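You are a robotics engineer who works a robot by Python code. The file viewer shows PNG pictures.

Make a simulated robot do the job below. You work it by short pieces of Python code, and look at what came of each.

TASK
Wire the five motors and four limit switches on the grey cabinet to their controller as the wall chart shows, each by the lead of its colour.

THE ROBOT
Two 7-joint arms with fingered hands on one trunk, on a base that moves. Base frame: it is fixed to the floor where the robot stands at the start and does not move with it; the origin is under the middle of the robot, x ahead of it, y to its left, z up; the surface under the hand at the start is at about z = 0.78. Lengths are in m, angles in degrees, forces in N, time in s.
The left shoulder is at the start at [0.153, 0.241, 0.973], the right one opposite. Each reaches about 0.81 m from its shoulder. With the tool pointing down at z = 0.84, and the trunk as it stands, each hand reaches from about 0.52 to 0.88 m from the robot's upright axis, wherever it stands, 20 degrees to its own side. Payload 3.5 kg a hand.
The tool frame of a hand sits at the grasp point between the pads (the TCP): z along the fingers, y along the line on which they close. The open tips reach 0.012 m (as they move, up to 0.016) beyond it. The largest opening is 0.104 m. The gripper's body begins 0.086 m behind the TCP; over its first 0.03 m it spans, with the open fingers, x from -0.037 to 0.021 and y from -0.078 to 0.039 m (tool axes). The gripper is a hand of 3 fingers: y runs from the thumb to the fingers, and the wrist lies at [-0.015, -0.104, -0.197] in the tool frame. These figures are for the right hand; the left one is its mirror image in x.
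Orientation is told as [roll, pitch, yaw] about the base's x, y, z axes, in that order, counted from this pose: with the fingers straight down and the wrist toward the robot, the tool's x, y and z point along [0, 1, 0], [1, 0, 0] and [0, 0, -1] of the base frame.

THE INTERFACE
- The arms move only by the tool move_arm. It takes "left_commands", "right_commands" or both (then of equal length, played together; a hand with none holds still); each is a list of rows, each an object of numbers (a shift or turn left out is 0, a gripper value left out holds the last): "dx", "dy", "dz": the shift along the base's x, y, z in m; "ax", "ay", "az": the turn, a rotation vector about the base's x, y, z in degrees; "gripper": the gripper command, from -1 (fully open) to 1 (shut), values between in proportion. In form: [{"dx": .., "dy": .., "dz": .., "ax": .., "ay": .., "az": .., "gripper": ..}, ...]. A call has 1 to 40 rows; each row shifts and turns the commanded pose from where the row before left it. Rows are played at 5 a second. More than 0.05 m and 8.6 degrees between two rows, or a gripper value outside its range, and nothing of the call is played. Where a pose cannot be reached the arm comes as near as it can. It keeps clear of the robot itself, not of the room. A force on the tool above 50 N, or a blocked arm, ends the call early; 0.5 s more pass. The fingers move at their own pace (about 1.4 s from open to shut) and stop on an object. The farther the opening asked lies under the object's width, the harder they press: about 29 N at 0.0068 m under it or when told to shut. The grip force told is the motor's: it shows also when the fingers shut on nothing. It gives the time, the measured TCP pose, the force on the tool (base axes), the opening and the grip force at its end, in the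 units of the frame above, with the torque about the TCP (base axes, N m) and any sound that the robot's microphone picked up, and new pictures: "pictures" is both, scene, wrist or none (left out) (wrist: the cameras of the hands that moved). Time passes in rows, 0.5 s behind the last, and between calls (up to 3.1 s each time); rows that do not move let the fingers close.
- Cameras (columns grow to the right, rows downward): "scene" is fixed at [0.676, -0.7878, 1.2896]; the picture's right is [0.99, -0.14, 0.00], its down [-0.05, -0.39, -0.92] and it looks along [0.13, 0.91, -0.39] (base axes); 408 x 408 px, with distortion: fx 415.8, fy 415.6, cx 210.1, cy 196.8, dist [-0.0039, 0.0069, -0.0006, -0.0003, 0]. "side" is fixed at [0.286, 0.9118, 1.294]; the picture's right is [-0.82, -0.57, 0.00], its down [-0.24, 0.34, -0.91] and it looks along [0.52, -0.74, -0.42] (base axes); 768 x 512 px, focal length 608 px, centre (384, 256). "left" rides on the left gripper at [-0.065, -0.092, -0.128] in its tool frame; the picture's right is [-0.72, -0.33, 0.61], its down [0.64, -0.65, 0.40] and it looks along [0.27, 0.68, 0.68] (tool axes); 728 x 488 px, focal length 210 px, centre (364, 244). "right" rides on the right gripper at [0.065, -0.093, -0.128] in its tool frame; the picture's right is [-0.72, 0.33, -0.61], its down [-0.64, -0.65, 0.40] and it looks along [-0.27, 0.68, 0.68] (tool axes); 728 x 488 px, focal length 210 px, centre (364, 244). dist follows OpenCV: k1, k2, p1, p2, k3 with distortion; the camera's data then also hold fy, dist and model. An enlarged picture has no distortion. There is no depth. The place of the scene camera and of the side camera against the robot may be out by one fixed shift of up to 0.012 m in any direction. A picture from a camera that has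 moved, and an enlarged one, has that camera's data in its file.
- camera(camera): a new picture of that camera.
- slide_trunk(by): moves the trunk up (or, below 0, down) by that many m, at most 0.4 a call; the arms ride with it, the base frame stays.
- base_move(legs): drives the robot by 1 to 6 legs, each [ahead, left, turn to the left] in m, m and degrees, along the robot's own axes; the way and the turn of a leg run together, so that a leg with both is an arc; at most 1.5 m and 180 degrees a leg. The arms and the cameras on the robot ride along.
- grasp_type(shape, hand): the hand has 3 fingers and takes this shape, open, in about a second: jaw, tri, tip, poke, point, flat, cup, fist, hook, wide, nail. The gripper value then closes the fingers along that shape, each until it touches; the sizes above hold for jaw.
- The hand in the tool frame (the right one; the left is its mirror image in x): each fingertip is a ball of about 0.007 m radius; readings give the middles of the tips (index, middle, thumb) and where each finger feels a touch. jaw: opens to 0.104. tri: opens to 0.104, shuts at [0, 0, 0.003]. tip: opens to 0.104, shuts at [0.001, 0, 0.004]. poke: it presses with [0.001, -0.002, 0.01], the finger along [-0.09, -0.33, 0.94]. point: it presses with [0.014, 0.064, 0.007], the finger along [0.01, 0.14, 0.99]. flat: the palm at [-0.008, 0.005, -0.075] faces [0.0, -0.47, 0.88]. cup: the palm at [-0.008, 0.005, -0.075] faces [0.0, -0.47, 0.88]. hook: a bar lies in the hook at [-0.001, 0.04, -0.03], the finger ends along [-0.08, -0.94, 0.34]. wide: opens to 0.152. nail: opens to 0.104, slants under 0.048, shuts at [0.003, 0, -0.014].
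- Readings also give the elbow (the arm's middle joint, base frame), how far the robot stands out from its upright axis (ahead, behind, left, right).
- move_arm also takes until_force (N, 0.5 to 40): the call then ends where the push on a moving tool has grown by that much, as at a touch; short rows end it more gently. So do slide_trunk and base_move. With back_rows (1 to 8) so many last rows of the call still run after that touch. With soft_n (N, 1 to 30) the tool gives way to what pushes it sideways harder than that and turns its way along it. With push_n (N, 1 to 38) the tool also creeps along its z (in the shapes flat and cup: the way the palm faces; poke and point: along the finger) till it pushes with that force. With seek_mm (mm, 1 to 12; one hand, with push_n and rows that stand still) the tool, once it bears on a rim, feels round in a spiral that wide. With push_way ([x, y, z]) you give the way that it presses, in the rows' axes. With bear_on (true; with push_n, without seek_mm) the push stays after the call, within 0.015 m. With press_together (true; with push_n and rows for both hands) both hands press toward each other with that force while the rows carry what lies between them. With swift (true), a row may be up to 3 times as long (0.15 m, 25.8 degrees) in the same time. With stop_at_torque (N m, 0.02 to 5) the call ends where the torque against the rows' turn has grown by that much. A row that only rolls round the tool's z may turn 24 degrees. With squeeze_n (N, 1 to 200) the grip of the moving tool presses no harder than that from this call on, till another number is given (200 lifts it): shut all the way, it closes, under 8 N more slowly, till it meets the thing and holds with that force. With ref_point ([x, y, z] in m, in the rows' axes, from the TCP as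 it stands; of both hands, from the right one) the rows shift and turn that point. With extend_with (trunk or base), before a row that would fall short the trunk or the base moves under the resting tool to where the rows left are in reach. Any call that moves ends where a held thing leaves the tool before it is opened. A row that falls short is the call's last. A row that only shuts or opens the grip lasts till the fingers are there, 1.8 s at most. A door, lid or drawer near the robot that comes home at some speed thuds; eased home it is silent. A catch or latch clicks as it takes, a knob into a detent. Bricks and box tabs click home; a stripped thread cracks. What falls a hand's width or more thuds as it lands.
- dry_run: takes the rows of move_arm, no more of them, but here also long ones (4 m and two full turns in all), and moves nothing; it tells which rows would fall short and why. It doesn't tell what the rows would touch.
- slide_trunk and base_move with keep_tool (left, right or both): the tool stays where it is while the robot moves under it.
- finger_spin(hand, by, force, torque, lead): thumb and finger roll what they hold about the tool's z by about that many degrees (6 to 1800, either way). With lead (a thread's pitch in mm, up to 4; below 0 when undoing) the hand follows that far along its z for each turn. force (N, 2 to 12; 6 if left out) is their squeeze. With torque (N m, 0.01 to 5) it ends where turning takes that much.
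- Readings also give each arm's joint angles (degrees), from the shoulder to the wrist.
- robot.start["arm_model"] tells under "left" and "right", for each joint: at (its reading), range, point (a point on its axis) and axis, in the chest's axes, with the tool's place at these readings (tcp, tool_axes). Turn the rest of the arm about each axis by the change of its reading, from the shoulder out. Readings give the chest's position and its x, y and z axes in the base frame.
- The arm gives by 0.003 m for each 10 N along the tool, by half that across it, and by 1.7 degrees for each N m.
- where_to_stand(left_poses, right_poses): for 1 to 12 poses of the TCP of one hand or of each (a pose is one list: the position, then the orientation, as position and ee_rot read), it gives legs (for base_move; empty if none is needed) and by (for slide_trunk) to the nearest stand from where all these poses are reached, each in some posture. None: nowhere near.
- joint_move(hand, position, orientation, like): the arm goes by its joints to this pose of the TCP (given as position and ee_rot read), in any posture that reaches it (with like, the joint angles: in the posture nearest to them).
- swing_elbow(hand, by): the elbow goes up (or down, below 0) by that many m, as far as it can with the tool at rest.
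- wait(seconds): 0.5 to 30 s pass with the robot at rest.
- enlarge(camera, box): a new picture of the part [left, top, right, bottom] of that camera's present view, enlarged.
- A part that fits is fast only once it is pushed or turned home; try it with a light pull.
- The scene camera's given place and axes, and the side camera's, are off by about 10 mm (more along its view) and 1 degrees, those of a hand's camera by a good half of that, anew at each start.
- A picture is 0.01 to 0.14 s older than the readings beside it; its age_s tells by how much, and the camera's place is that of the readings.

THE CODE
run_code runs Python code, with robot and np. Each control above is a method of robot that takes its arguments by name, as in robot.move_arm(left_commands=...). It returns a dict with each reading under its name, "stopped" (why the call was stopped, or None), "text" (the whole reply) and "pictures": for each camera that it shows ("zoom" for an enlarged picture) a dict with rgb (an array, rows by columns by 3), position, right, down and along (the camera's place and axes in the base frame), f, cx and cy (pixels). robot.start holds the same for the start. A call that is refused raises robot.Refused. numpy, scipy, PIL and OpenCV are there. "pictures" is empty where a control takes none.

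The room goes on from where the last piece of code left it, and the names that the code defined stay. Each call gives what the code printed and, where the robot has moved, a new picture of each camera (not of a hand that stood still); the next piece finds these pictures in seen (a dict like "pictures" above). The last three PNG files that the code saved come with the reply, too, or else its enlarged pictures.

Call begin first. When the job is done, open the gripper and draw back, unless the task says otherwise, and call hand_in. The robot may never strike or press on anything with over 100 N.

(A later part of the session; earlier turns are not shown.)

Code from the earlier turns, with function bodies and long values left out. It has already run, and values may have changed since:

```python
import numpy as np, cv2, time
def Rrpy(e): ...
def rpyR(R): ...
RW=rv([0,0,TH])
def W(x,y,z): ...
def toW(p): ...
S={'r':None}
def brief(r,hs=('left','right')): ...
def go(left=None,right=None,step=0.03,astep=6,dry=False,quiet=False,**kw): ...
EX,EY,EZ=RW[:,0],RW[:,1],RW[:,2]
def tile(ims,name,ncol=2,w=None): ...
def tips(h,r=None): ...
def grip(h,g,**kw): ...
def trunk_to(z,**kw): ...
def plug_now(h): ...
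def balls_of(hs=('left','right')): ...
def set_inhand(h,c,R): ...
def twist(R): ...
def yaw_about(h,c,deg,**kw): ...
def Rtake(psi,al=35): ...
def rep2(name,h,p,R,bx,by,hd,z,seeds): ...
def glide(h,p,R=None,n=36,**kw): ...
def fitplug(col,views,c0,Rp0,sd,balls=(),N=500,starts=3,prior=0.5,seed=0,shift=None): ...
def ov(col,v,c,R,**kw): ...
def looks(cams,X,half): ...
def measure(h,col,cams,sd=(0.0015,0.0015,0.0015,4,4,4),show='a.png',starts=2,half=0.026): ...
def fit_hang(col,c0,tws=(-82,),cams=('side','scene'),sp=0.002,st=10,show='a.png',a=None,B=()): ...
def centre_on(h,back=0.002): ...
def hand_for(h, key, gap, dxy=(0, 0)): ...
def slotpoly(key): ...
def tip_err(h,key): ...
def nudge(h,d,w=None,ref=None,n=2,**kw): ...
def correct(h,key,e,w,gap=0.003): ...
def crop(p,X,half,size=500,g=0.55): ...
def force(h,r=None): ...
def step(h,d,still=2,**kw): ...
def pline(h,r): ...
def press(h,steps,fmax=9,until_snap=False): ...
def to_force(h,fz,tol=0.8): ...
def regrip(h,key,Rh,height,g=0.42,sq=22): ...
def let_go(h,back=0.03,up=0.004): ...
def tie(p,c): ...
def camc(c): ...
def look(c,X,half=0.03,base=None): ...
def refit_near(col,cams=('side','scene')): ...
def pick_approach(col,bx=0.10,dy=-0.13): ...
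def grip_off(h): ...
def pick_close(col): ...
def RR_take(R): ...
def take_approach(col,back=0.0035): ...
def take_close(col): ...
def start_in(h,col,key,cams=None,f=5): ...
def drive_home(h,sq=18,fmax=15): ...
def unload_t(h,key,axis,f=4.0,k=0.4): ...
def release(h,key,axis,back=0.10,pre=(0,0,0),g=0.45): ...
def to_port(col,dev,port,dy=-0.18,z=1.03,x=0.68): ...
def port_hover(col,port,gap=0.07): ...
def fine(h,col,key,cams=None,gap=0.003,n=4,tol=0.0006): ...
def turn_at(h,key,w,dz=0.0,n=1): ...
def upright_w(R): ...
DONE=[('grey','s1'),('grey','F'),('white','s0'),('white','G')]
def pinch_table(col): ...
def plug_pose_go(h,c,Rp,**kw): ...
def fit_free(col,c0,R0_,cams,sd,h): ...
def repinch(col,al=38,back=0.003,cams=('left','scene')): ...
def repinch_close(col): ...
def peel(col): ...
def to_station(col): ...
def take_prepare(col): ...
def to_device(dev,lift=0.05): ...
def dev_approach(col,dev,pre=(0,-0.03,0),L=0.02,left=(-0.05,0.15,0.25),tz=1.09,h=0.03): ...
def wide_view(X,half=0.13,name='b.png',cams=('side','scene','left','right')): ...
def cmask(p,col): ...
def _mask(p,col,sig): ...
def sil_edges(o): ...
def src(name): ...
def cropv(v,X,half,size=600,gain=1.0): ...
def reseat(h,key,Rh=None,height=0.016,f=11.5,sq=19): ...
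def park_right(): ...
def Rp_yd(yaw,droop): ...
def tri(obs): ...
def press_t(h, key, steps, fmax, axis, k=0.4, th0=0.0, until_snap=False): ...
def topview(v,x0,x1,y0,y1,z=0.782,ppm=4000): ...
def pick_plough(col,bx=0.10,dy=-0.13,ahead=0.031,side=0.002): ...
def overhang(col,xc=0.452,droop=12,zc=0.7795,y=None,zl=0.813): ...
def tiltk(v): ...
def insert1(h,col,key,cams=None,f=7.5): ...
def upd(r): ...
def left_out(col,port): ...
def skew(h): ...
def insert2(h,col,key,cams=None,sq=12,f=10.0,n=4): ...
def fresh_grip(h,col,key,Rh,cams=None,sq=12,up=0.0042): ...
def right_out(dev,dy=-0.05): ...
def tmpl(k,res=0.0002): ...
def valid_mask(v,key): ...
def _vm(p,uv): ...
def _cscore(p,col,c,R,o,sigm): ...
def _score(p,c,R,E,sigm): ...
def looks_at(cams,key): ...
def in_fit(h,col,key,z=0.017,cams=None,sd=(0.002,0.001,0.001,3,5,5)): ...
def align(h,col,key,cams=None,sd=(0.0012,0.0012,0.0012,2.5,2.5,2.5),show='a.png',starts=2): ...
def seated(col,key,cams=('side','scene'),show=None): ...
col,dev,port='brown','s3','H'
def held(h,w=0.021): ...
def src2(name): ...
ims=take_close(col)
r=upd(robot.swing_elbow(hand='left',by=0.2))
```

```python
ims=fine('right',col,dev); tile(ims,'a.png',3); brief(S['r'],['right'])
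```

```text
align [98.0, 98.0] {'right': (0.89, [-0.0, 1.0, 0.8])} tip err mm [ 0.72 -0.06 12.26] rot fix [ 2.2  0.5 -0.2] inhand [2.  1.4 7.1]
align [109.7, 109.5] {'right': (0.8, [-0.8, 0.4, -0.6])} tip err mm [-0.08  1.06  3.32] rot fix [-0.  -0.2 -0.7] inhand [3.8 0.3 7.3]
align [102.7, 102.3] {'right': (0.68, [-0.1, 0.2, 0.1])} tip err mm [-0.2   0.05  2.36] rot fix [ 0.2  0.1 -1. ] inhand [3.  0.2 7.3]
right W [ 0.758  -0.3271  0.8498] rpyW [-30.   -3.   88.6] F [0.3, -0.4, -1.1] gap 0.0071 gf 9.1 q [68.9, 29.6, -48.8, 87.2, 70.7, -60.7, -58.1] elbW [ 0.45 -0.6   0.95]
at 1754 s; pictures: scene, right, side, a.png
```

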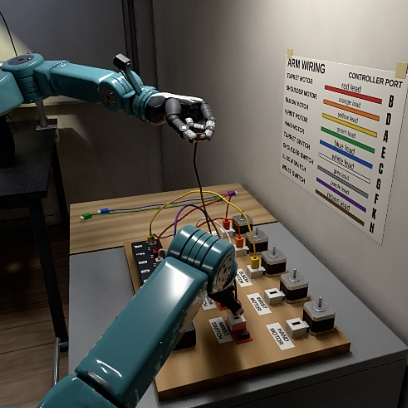

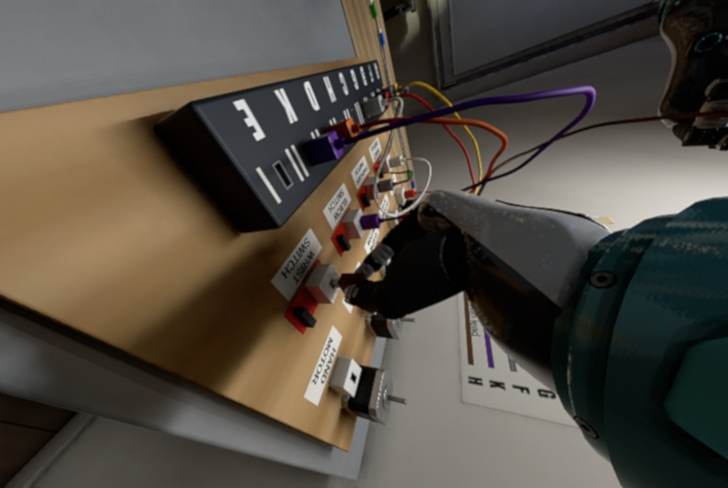

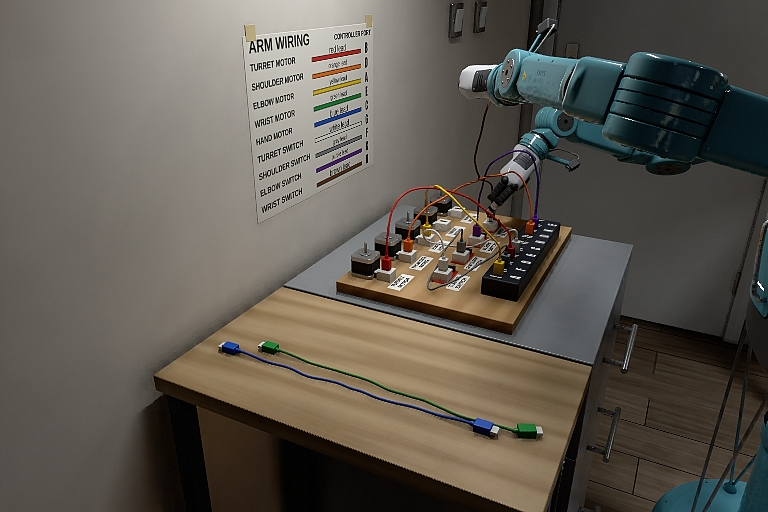

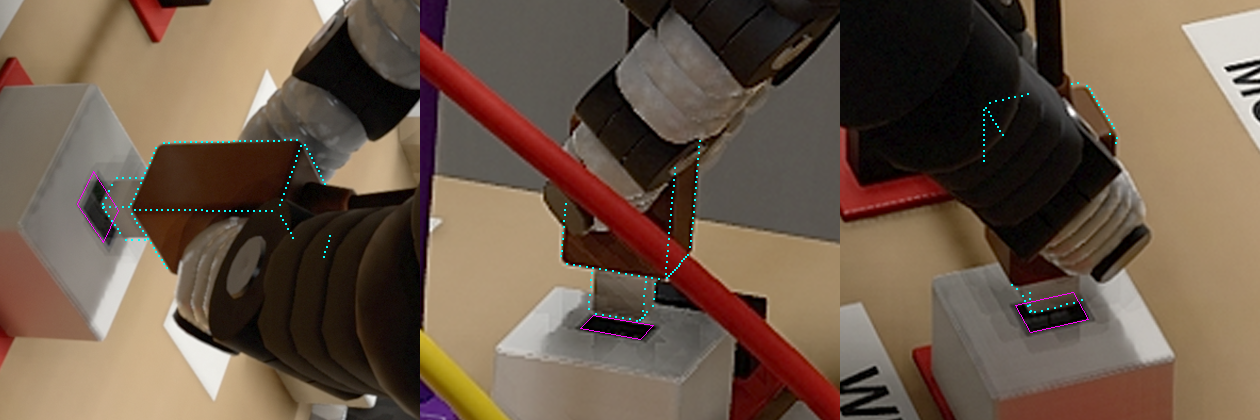

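```python
e=insert1('right',col,dev); print(e,S['heard']); tile(S['ims'],'a.png',3)
```

```text
z 0.847 F [-0.2  0.3  0.5] gf 8.5 gap 0.0071  
  z 0.8461 F [ 0.1 -0.1  2.5] gf 9.3 gap 0.0071  
  z 0.8449 F [0.2 0.4 4.3] gf 9.5 gap 0.0071  
  z 0.8445 F [-0.2  0.3  5.1] gf 9.1 gap 0.0071  
  z 0.8437 F [ 0.  -0.   6.8] gf 9.4 gap 0.0071  
  z 0.844 F [-0.2  0.1  7.3] gf 9.2 gap 0.0071  
  z 0.8424 F [0.5 0.4 8.6] gf 8.7 gap 0.0071  
tip now mm [ 0.5  0.3 -3.6] centre [ 1.2 -0.2 15.3] axis [-0.038  0.028 -0.999] twist 3.0 [77, 76] {}
upright [-1.7 -2.1  0. ]
  z 0.8424 F [0.4 0.8 8.4] gf 8.8 gap 0.0071  
  z 0.8429 F [0.3 0.3 8.1] gf 8.7 gap 0.0071  
  z 0.8422 F [-0.  -0.   8.2] gf 9.4 gap 0.007  
tip now mm [ 0.5 -0.1 -3.7] centre [-0.1 -0.2 15.1] axis [ 0.028  0.005 -1.   ] twist 3.2 [73, 72] {}
[ 0.4772 -0.1132 -3.7462] []
at 1762 s; pictures: scene, right, side, a.png
```

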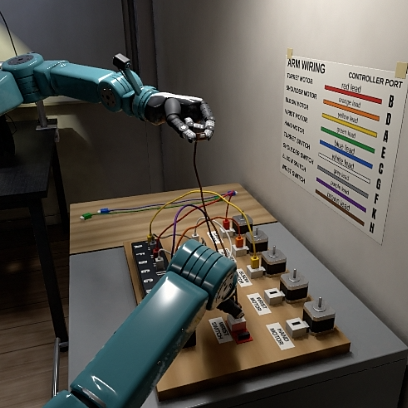

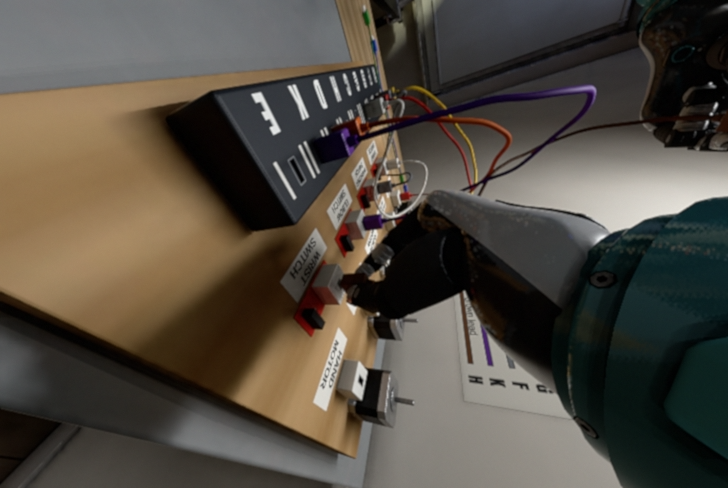

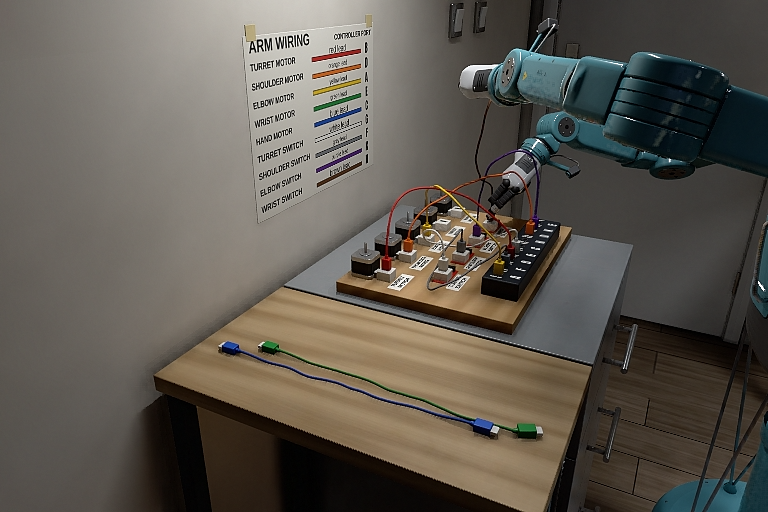

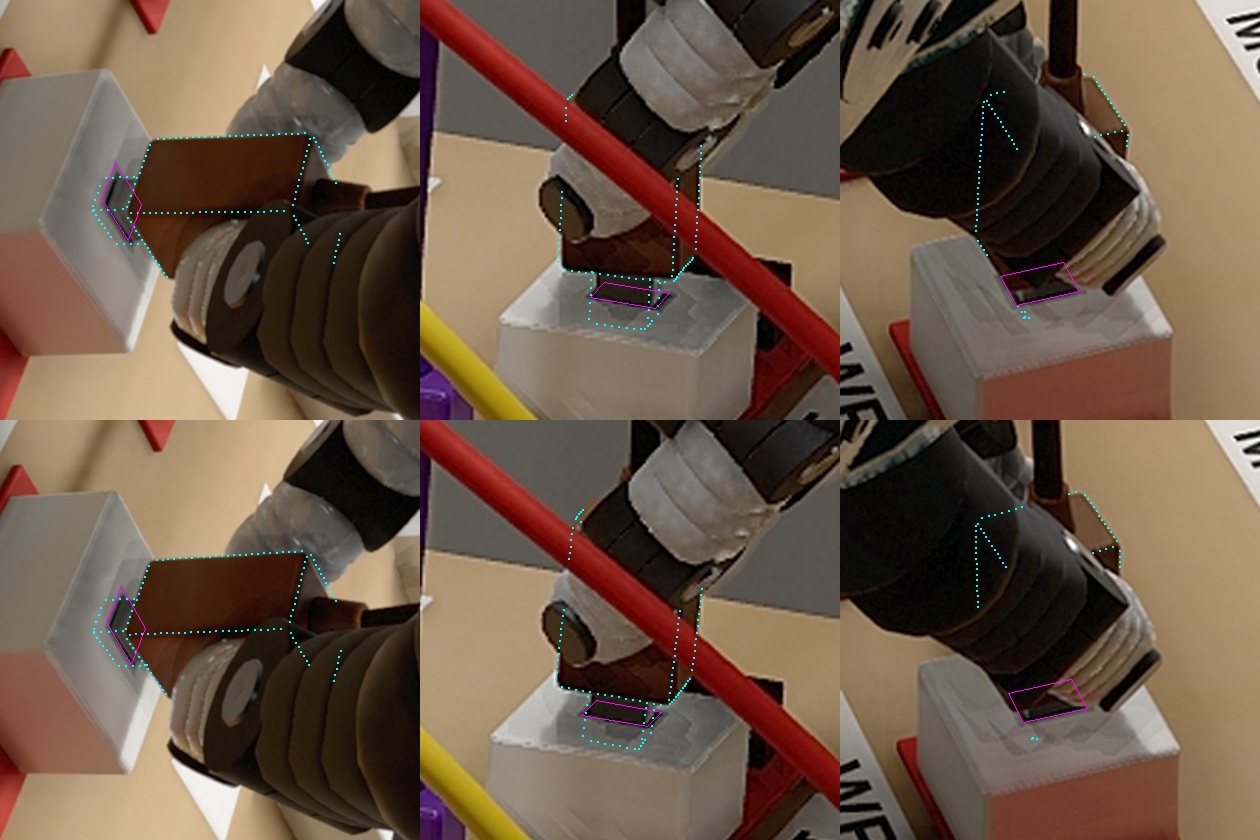

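```python
e=insert2('right',col,dev,sq=12,f=10.0); print(e,S['ok']); tile(S['ims'][-6:],'a.png',3)
```

```text
right tips [[0.0005, 0.0107, 0.0034], [-0.009, -0.0013, -0.0582], [-0.0014, -0.0097, 0.0029]] gap 0.0072 gf 12.1 F [0.3, -0.2, 8.0] {'left_touch': [[-0.0011, 0.0074, 0.0031], None, [0.0001, -0.0071, 0.0033]], 'right_touch': [[-0.0007, 0.0068, 0.004], None, [-0.0008, -0.0049, 0.0032]]}
  z 0.842 F [-0.3  0.6  9.4] gf 12.2 gap 0.0071  
  z 0.8416 F [-0.1  0.5  9.6] gf 11.8 gap 0.0071  
  z 0.8401 F [ 0.2 -0.6 11. ] gf 11.9 gap 0.0068  
tip now mm [ 0.6 -0.3 -4.3] centre [ 0.8 -0.1 14.6] axis [-0.011 -0.014 -1.   ] twist 2.9 [66, 66] {}
  z 0.8401 F [-0.   0.2  9.3] gf 11.8 gap 0.007  
  z 0.8404 F [-0.1 -0.3 10.4] gf 11.8 gap 0.0071  
  z 0.8403 F [-0.4 -0.7  9.1] gf 12.2 gap 0.0071  
  z 0.8383 F [-0.3 -0.2  9.8] gf 11.8 gap 0.0071  
  z 0.8381 F [0.3 0.6 9. ] gf 12.5 gap 0.0071  
  z 0.8378 F [ 0.  -0.   9.8] gf 12.5 gap 0.0071  
   << heard snap >>
  z 0.8367 F [-0.  -0.7  8.5] gf 12.0 gap 0.0073 snap 
heard True
  z 0.8363 F [-0.7 -0.4 10.7] gf 12.0 gap 0.0074  
tip now mm [-0.  -0.6 -8.6] centre [ 0.1 -0.3 10.3] axis [-0.004 -0.019 -1.   ] twist 3.3 [58, 58] {}
tips [[-1.1, 8.7, 13.0], [0.1, -11.4, 13.8]]
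[-0.0108 -0.648  -8.6069] True
at 1770 s; pictures: scene, right, side, a.png
```

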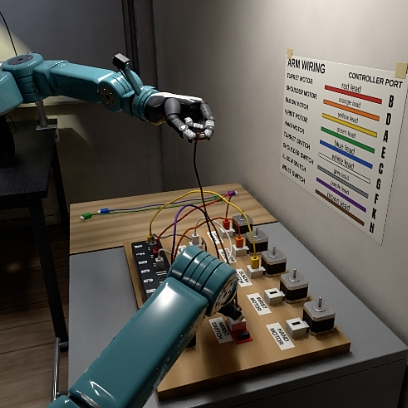

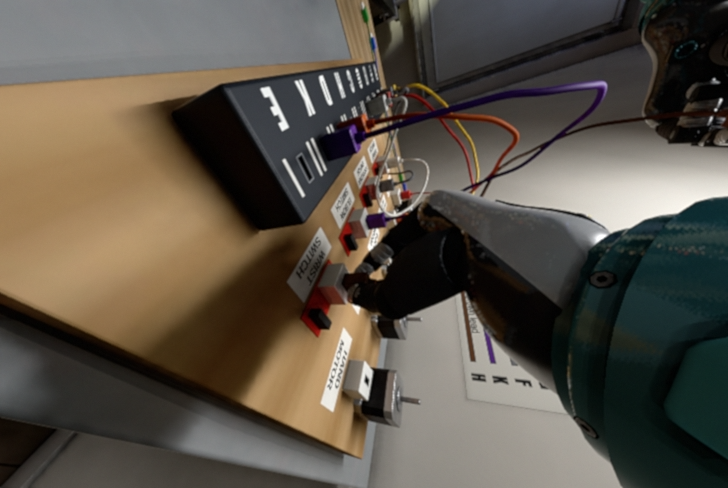

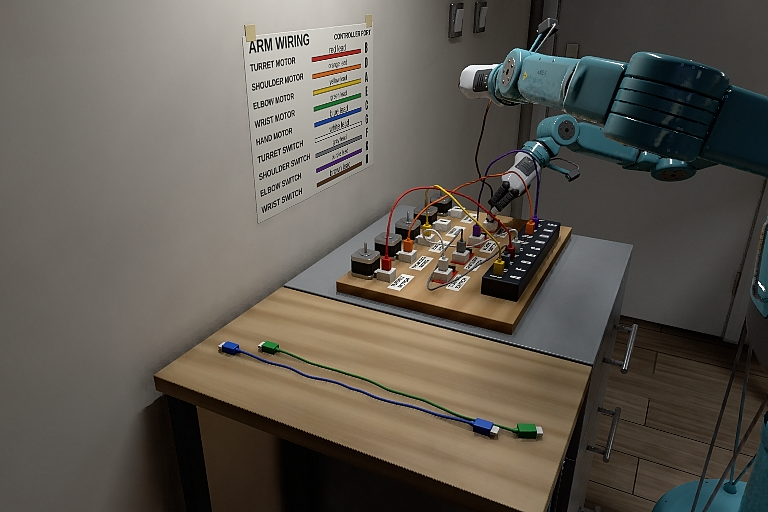

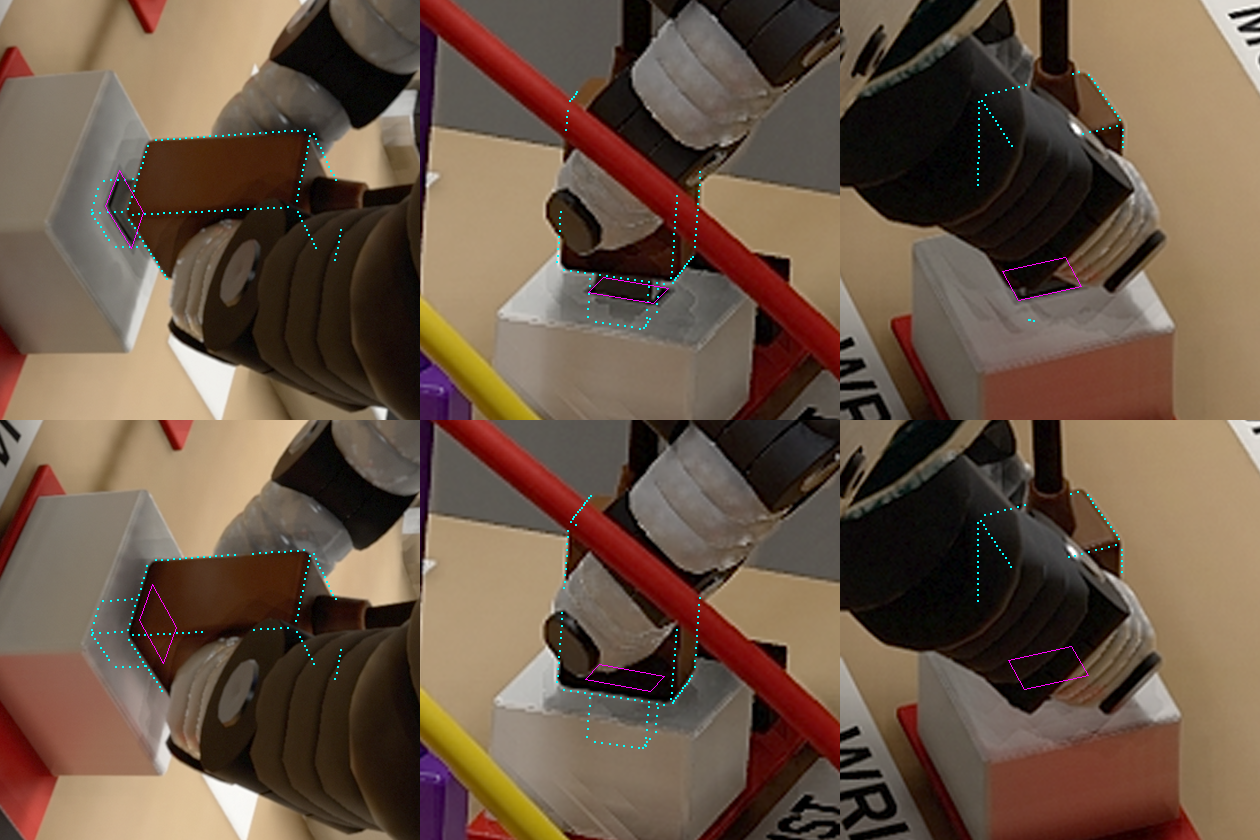

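```python
r=right_out(dev); print(r['stopped']); ims=seated(col,dev); tile(ims,'a.png',3)
```

```text
z 0.837 F [1.  0.4 5.6] gf 11.7 gap 0.0074  
  z 0.8372 F [0.9 0.3 3.1] gf 12.0 gap 0.0074  
right tips [[0.0, 0.0183, 0.0038], [-0.0082, -0.0048, -0.0499], [-0.0003, -0.018, 0.0027]] gap 0.0201 gf 0.1 F [0.0, 0.2, -0.7] {'left_touch': [[-0.001, 0.0084, 0.0026], None, [0.0001, -0.0072, 0.0036]]}
right W [ 0.7479 -0.3898  0.9953] rpyW [-31.5  -3.5  88.8] F [0.1, -0.7, 0.8] gap 0.0201 gf 0.1 q [81.4, 36.4, -40.5, 90.8, 81.6, -75.8, -56.4] elbW [ 0.46 -0.63  1.02]
None
seat brown s3 centre-socket mm [-0.13  0.03 10.55] proud -0.35 rot [-2.8  1.8 -0.6] score 105
at 1783 s; pictures: scene, right, side, a.png
```

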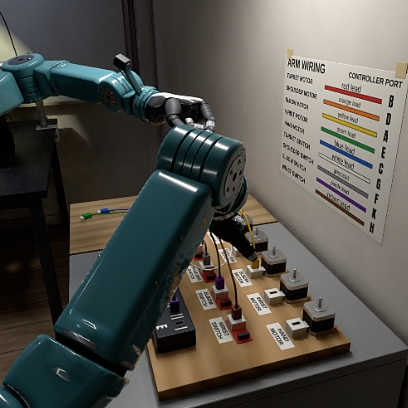

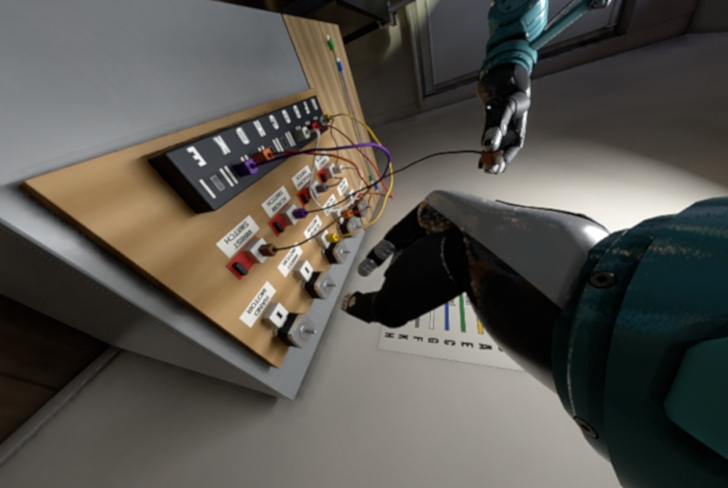

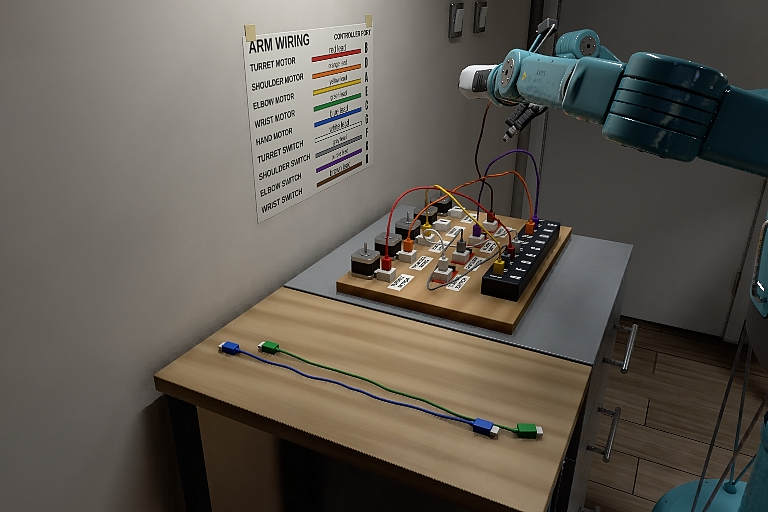

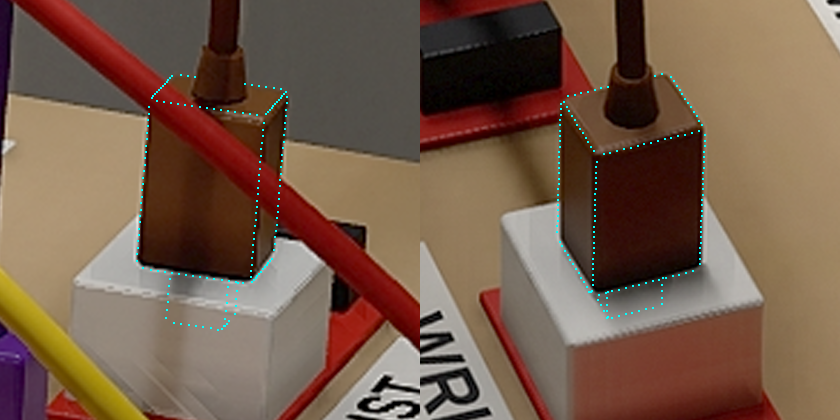

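```python
DONE.append((col,dev)); park_right()
p,R=hand_for('left',port,0.008); print(np.round(toW(p),4),np.round(rpyR(RW.T@R),1))
for n in ['hand_for','measure','go','nudge','press_t','tiltk','fresh_grip','in_fit','align','correct','unload_t']: src2(n)
```

```text
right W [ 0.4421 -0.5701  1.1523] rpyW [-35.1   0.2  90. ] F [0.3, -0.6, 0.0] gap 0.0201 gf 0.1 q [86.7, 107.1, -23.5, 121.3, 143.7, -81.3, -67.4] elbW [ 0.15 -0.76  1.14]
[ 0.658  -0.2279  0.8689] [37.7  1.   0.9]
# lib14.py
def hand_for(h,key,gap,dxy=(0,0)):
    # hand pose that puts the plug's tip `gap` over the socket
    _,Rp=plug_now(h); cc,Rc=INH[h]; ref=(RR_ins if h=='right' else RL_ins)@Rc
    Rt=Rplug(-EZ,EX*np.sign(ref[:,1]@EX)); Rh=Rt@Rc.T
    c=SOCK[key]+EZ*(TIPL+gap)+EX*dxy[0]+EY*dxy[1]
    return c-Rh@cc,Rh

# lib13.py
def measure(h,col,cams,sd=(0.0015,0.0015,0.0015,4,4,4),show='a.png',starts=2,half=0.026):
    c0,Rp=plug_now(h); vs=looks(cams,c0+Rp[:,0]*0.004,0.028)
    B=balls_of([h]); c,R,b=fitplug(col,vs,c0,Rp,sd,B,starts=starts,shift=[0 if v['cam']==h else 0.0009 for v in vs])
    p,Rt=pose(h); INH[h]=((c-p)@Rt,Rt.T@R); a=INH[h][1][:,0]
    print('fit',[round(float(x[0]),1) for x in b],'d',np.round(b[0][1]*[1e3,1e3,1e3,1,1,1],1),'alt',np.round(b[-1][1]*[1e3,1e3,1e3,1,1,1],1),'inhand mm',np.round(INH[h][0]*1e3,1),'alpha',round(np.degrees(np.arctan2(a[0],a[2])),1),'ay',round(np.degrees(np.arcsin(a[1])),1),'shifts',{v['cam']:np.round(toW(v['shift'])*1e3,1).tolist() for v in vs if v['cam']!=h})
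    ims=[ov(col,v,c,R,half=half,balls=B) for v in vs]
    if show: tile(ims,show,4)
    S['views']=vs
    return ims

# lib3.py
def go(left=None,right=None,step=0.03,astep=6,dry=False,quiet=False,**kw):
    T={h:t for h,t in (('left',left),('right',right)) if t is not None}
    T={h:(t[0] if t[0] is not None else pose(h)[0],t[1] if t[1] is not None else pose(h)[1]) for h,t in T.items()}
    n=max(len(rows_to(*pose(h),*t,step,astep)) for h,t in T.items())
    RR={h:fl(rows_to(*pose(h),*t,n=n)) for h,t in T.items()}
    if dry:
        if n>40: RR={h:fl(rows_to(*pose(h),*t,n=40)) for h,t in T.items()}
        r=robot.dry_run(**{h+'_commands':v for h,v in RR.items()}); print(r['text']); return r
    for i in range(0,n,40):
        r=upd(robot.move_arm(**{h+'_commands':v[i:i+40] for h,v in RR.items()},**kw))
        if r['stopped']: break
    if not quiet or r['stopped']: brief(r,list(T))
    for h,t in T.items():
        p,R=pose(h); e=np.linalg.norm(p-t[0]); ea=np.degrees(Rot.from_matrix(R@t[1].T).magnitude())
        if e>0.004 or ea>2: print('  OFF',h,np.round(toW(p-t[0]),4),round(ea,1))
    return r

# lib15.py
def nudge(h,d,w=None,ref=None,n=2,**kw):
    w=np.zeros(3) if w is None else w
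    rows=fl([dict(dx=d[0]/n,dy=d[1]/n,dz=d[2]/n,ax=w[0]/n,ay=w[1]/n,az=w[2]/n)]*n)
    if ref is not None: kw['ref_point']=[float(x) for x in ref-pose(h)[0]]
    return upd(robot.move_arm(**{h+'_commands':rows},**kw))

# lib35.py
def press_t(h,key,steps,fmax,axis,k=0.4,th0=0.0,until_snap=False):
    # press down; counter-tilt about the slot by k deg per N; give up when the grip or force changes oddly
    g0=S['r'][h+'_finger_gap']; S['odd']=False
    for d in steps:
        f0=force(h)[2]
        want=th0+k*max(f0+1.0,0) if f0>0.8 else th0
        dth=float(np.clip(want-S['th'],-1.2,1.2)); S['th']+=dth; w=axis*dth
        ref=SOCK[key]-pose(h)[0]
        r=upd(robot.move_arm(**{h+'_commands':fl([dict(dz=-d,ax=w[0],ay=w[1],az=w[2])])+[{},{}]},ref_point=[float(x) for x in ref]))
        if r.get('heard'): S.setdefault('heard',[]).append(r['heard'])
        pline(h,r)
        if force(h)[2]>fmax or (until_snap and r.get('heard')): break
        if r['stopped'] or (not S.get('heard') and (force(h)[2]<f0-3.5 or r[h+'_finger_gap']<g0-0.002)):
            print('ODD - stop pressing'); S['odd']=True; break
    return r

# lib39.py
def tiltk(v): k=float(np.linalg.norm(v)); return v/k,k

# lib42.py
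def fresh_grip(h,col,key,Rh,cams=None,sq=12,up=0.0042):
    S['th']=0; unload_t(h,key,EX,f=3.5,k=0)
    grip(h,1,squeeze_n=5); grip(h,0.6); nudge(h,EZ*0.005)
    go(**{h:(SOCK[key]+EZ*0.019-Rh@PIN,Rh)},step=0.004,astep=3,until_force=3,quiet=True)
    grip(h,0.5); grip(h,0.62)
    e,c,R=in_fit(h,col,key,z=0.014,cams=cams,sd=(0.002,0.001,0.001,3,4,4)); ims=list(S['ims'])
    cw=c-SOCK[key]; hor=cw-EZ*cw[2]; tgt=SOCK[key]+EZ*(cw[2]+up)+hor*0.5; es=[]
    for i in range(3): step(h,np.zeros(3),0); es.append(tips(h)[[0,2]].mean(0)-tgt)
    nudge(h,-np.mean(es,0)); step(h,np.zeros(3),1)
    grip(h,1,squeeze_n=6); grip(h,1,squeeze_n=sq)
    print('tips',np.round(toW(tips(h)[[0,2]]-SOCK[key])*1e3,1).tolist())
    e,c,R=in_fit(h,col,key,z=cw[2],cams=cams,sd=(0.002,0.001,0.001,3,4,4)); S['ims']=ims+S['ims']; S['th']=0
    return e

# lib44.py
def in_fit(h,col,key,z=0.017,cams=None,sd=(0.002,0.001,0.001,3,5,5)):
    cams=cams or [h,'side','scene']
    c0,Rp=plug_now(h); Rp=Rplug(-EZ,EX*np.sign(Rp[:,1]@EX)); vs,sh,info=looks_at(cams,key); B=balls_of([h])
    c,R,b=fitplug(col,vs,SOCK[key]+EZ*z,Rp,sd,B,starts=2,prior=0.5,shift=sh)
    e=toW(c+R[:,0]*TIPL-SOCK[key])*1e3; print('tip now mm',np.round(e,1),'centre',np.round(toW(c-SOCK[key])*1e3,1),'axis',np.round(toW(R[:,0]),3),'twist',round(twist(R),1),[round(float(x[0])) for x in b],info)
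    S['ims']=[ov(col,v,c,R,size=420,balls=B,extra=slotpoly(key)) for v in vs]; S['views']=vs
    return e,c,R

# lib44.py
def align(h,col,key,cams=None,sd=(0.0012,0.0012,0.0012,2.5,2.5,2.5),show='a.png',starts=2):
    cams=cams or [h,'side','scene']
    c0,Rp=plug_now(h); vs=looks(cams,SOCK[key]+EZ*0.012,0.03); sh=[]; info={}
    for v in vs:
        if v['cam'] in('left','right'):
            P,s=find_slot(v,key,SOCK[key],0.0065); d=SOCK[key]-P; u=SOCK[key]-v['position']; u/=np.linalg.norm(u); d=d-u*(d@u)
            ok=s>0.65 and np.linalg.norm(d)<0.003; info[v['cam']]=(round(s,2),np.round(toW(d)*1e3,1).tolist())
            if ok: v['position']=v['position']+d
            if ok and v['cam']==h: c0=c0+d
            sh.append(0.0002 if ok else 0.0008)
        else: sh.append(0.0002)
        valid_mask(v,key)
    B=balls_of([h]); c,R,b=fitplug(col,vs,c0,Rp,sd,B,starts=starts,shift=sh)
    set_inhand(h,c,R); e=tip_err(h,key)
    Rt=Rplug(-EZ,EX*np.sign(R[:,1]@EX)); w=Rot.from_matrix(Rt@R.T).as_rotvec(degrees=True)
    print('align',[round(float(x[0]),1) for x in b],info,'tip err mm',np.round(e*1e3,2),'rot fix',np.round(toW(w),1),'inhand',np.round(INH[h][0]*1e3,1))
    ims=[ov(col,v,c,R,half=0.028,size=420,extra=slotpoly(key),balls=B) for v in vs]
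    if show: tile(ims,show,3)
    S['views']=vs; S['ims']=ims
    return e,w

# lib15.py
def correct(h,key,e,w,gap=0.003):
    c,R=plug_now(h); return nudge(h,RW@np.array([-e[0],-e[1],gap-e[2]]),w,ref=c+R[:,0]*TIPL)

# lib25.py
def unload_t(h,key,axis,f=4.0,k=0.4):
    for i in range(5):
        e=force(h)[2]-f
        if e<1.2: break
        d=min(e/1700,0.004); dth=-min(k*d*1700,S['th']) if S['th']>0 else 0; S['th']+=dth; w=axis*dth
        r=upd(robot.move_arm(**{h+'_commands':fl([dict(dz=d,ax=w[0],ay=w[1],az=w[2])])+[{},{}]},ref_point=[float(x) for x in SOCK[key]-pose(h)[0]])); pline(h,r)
at 1791 s; pictures: scene, right, side
```

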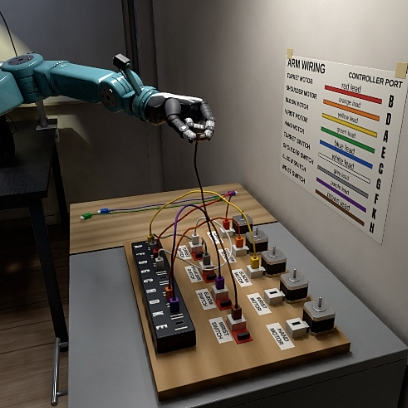

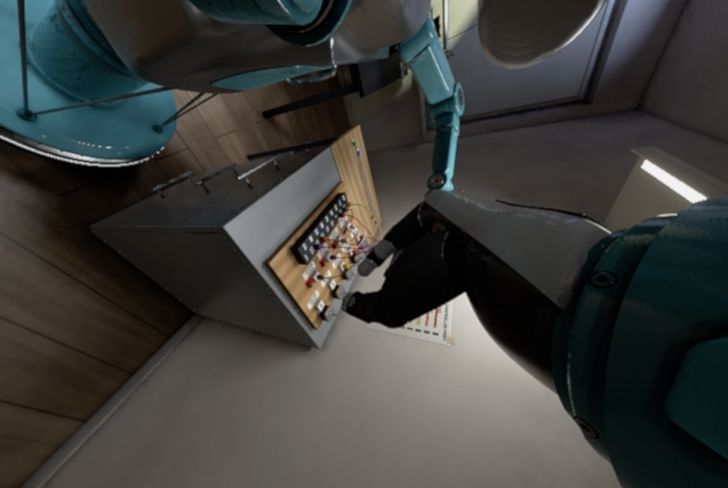

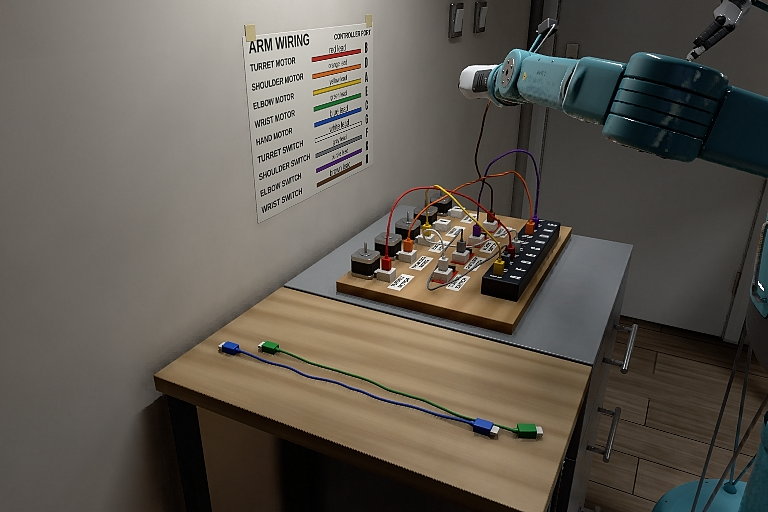

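```python
to_port(col,dev,port,z=1.085); print(held('left')); ims=measure('left',col,['left','scene','side'])
```

```text
base [ 0.1112 -0.3994 -0.2   ] None
left W [ 0.6773 -0.2325  1.0649] rpyW [10.1  0.1  0.1] F [0.2, 0.6, 0.1] gap 0.0128 gf 9.3 q [150.5, 30.6, -118.6, 102.3, 90.6, -72.9, 63.9] elbW [ 0.41 -0.02  1.28]
True
fit [160.3, 160.3] d [ 1.2 -0.7 -0.5 -0.4 -7.7 -1.1] alt [ 1.2 -0.7 -0.5 -0.4 -7.7 -1.1] inhand mm [-1.7  0.5  6.8] alpha -45.4 ay -0.2 shifts {'scene': [0.1, 0.0, 0.1], 'side': [0.0, -0.3, 1.2]}
at 1800 s; pictures: scene, right, left, side, a.png
```

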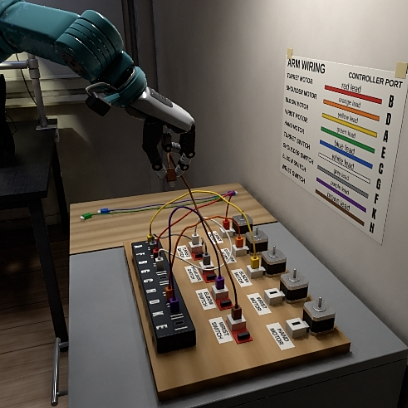

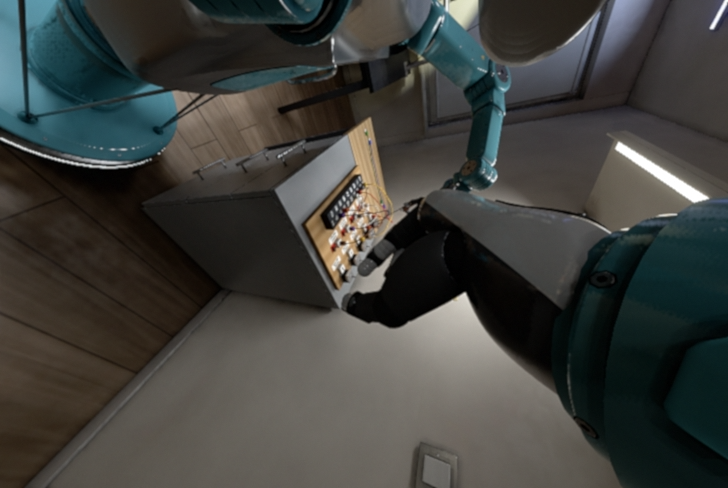

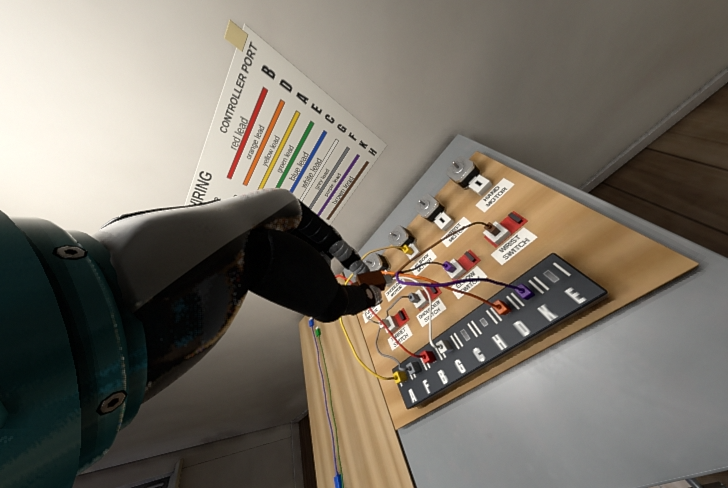

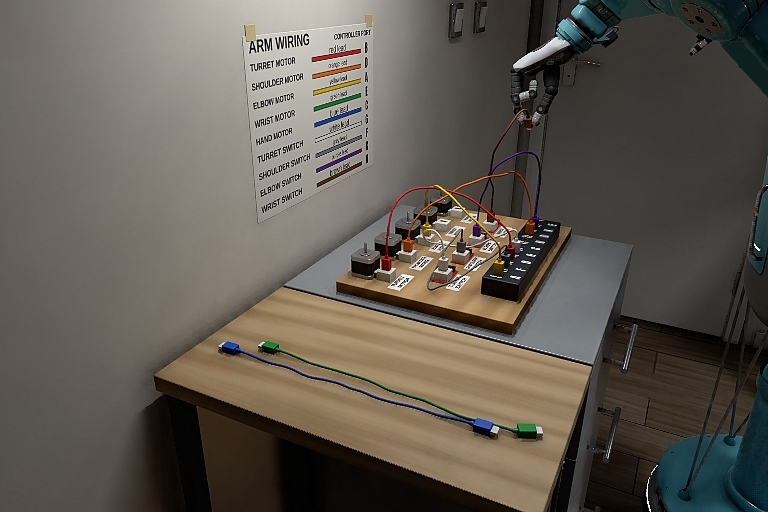

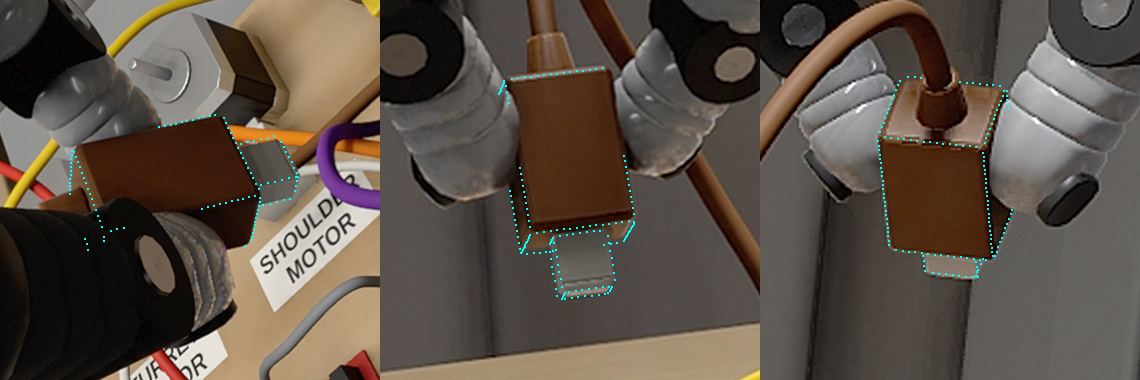

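```python
pf,Rf=hand_for('left',port,0.03); print(np.round(toW(pf),4),np.round(rpyR(RW.T@Rf),1))
r=go(left=(W(0.625,-0.225,1.04),RW@Rrpy([25,0,0])),step=0.008,astep=3,until_force=2.5)
if not r['stopped']: r=go(left=(W(0.62,-0.222,0.96),Rf),step=0.008,astep=3,until_force=2.5)
if not r['stopped']: r=go(left=(W(0.622,-0.222,0.905),Rf),step=0.006,until_force=2.5)
print(r['stopped'],held('left')); wide_view() if False else None
ims=measure('left',col,['left','side'])
```

```text
[ 0.6586 -0.2293  0.8917] [45.4 -0.2  0.6]
left W [ 0.6251 -0.2255  1.0403] rpyW [24.8 -0.1  0. ] F [0.1, -0.4, -1.1] gap 0.0104 gf 9.1 q [151.3, 26.9, -118.0, 114.8, 85.4, -84.6, 71.7] elbW [ 0.41 -0.04  1.29]
left W [ 0.6207 -0.2207  0.959 ] rpyW [45.3 -0.2  0.5] F [0.7, -0.2, 0.3] gap 0.0104 gf 9.2 q [140.1, 11.8, -124.8, 115.3, 75.8, -95.1, 80.1] elbW [ 0.46 -0.12  1.26]
left W [ 0.6217 -0.2232  0.9068] rpyW [45.3 -0.3  0.5] F [0.2, 0.0, -0.4] gap 0.0104 gf 8.7 q [130.0, 10.7, -125.9, 114.0, 68.4, -97.0, 85.0] elbW [ 0.49 -0.12  1.22]
None True
fit [105.3, 105.1] d [ 0.   1.5 -1.1 -2.2  3.4 -0.1] alt [ 0.   1.5 -1.1 -2.2  3.4 -0.1] inhand mm [-0.9  2.   7.6] alpha -42.0 ay -0.3 shifts {'side': [-0.9, -0.0, -0.4]}
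at 1809 s; pictures: scene, left, side, a.png
```

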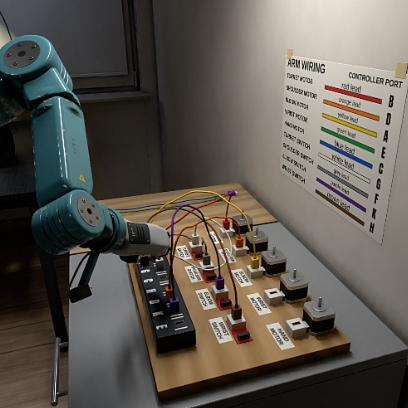

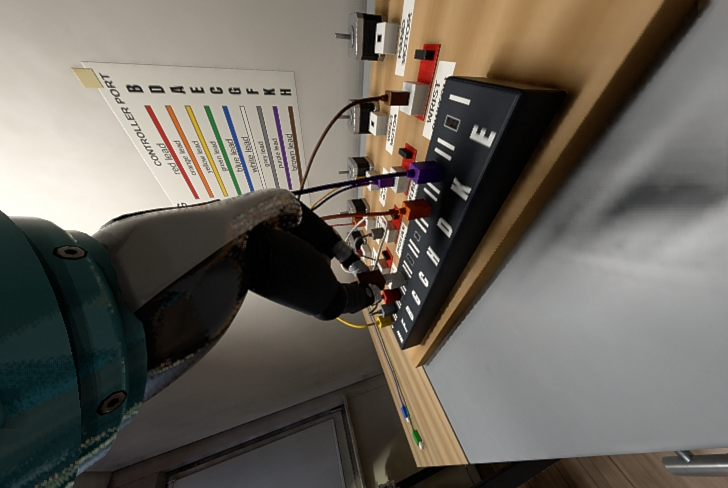

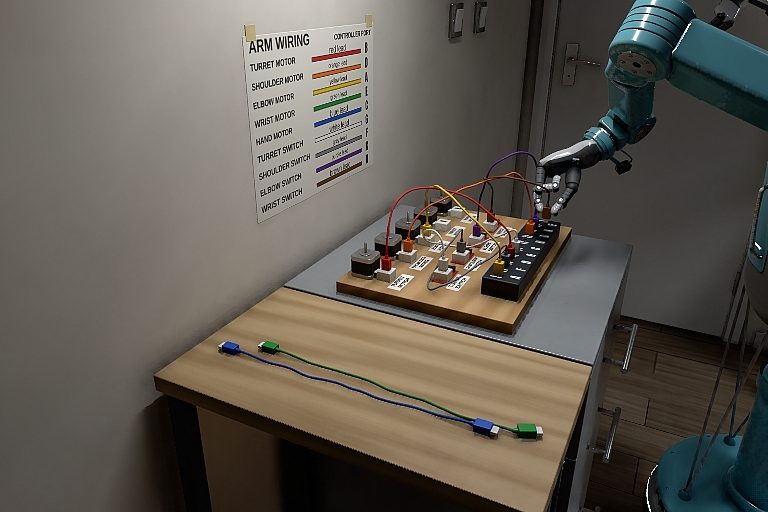

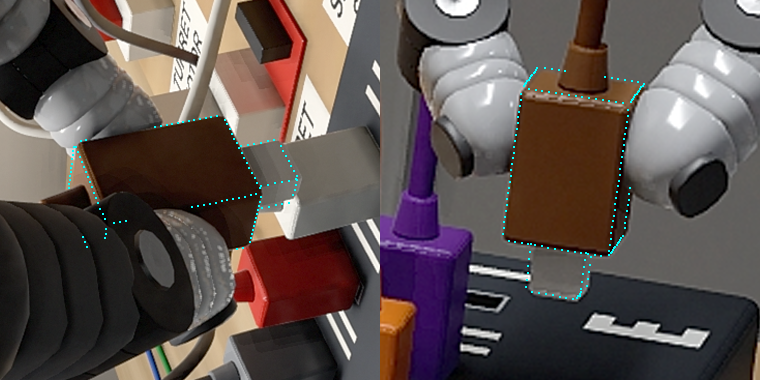

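```python
pf,Rf=hand_for('left',port,0.022)
r=go(left=(pf,Rf),step=0.004,astep=2,until_force=3)
if not r['stopped']: r=go(left=hand_for('left',port,0.009),step=0.003,until_force=3)
print(r['stopped'],held('left'))
e,w=align('left',col,port,cams=['left','side'],show='a.png')
```

```text
left W [ 0.6554 -0.2283  0.8827] rpyW [42.2 -0.3 -1.3] F [0.6, 0.2, -0.9] gap 0.0104 gf 8.7 q [125.0, 12.7, -124.8, 108.1, 62.3, -93.4, 80.6] elbW [ 0.5  -0.11  1.19]
left W [ 0.6572 -0.2306  0.8705] rpyW [42.2 -0.3 -1.3] F [0.0, 1.1, 0.2] gap 0.0104 gf 9.4 q [123.3, 11.9, -125.4, 106.8, 61.0, -93.0, 81.3] elbW [ 0.5  -0.12  1.18]
None True
align [102.4, 102.4] {'left': (0.9, [-0.1, -0.2, -0.4])} tip err mm [ 0.11 -0.84  8.18] rot fix [-0.4  0.2 -0.1] inhand [-1.4  1.7  7.7]
at 1814 s; pictures: scene, left, side, a.png
```

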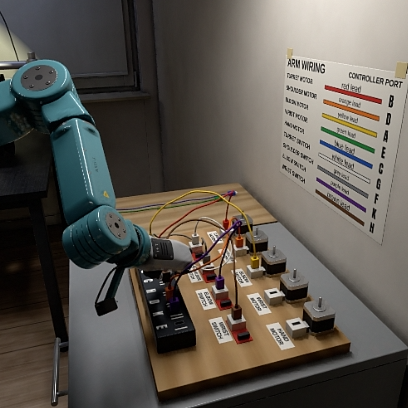

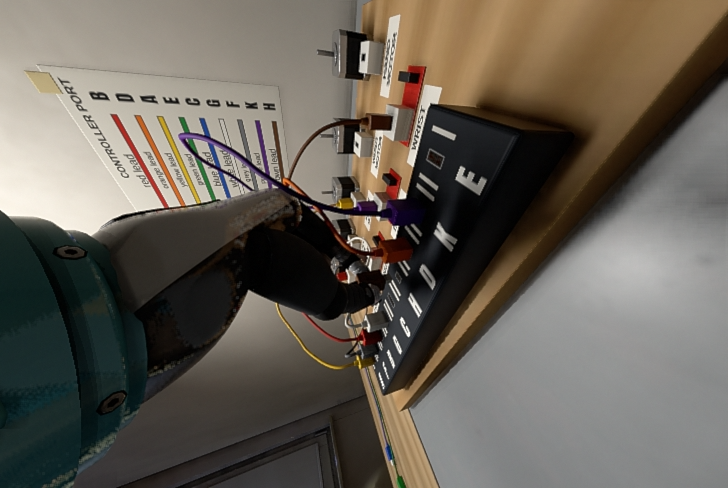

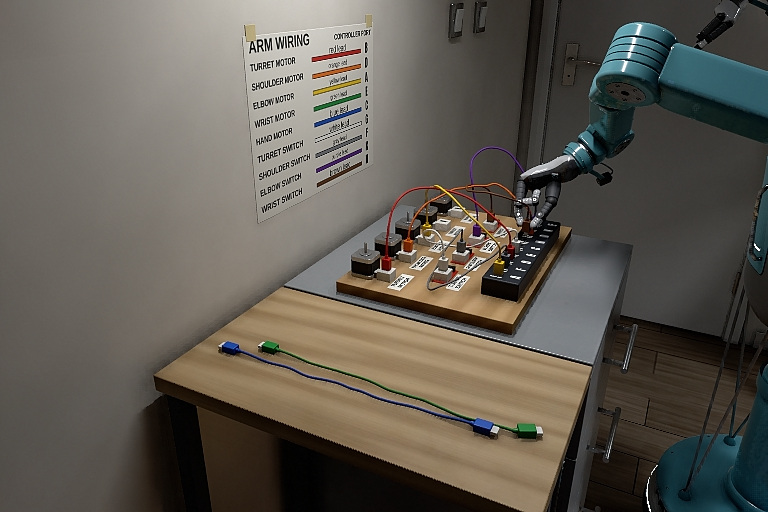

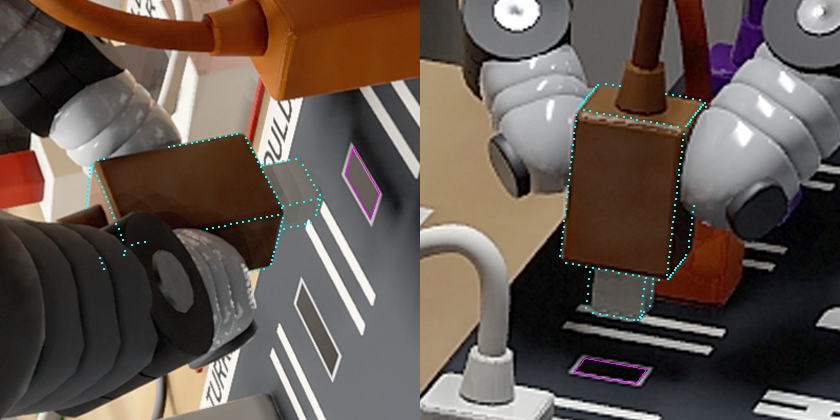

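```python
ims=fine('left',col,port,cams=['left','side'],gap=0.0045); e=tip_err('left',port); print(np.round(e*1e3,2))
S['lax'],S['lk']=tiltk(-EY*0.22-EX*0.1)
if np.hypot(*e[:2])<0.0008:
    e=insert1('left',col,port,cams=['left','side'],f=7.0); print(e,S['heard']); ims+=S['ims']
tile(ims,'a.png',2)
```

```text
align [103.8, 103.7] {'left': (0.91, [-0.0, -0.1, -0.2])} tip err mm [-0.27 -1.    8.31] rot fix [-0.  -0.2  0.3] inhand [-1.3  1.7  7.6]
align [101.7, 101.2] {'left': (0.9, [-1.0, 0.6, -0.3])} tip err mm [-0.03 -1.2   5.03] rot fix [0.3 0.5 1.5] inhand [-1.   0.3  7.3]
align [103.8, 103.3] {'left': (0.87, [0.2, -0.8, -1.1])} tip err mm [-0.69 -0.14  5.07] rot fix [1.  0.4 0.2] inhand [-2.6  1.6  7. ]
align [101.8, 101.8] {'left': (0.91, [-0.3, 0.2, -0.1])} tip err mm [-0.04 -0.51  3.98] rot fix [ 1.1 -0.1 -0.5] inhand [-1.4  0.7  6.5]
[-0.04 -0.51  3.98]
  z 0.863 F [ 0.3 -0.1  0.2] gf 9.1 gap 0.0104  
  z 0.8618 F [-0.3  0.4  0.8] gf 8.6 gap 0.0103  
  z 0.8621 F [ 0.3 -0.1  2.6] gf 8.3 gap 0.0103  
  z 0.8598 F [ 0.5 -0.   3.9] gf 8.9 gap 0.0103  
  z 0.86 F [-0.1 -0.3  5.3] gf 9.0 gap 0.0103  
  z 0.8596 F [ 0.5 -0.2  6.7] gf 9.1 gap 0.0103  
  z 0.8583 F [ 0.3 -0.4  8. ] gf 8.8 gap 0.0104  
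tip now mm [ 0.3  0.6 -2.6] centre [ 0.2  0.3 16.3] axis [ 0.007  0.014 -1.   ] twist -3.2 [98, 98] {'left': (0.83, [-0.8, -0.4, -1.9])}
[ 0.3345  0.6083 -2.6112] []
at 1823 s; pictures: scene, left, side, a.png
```

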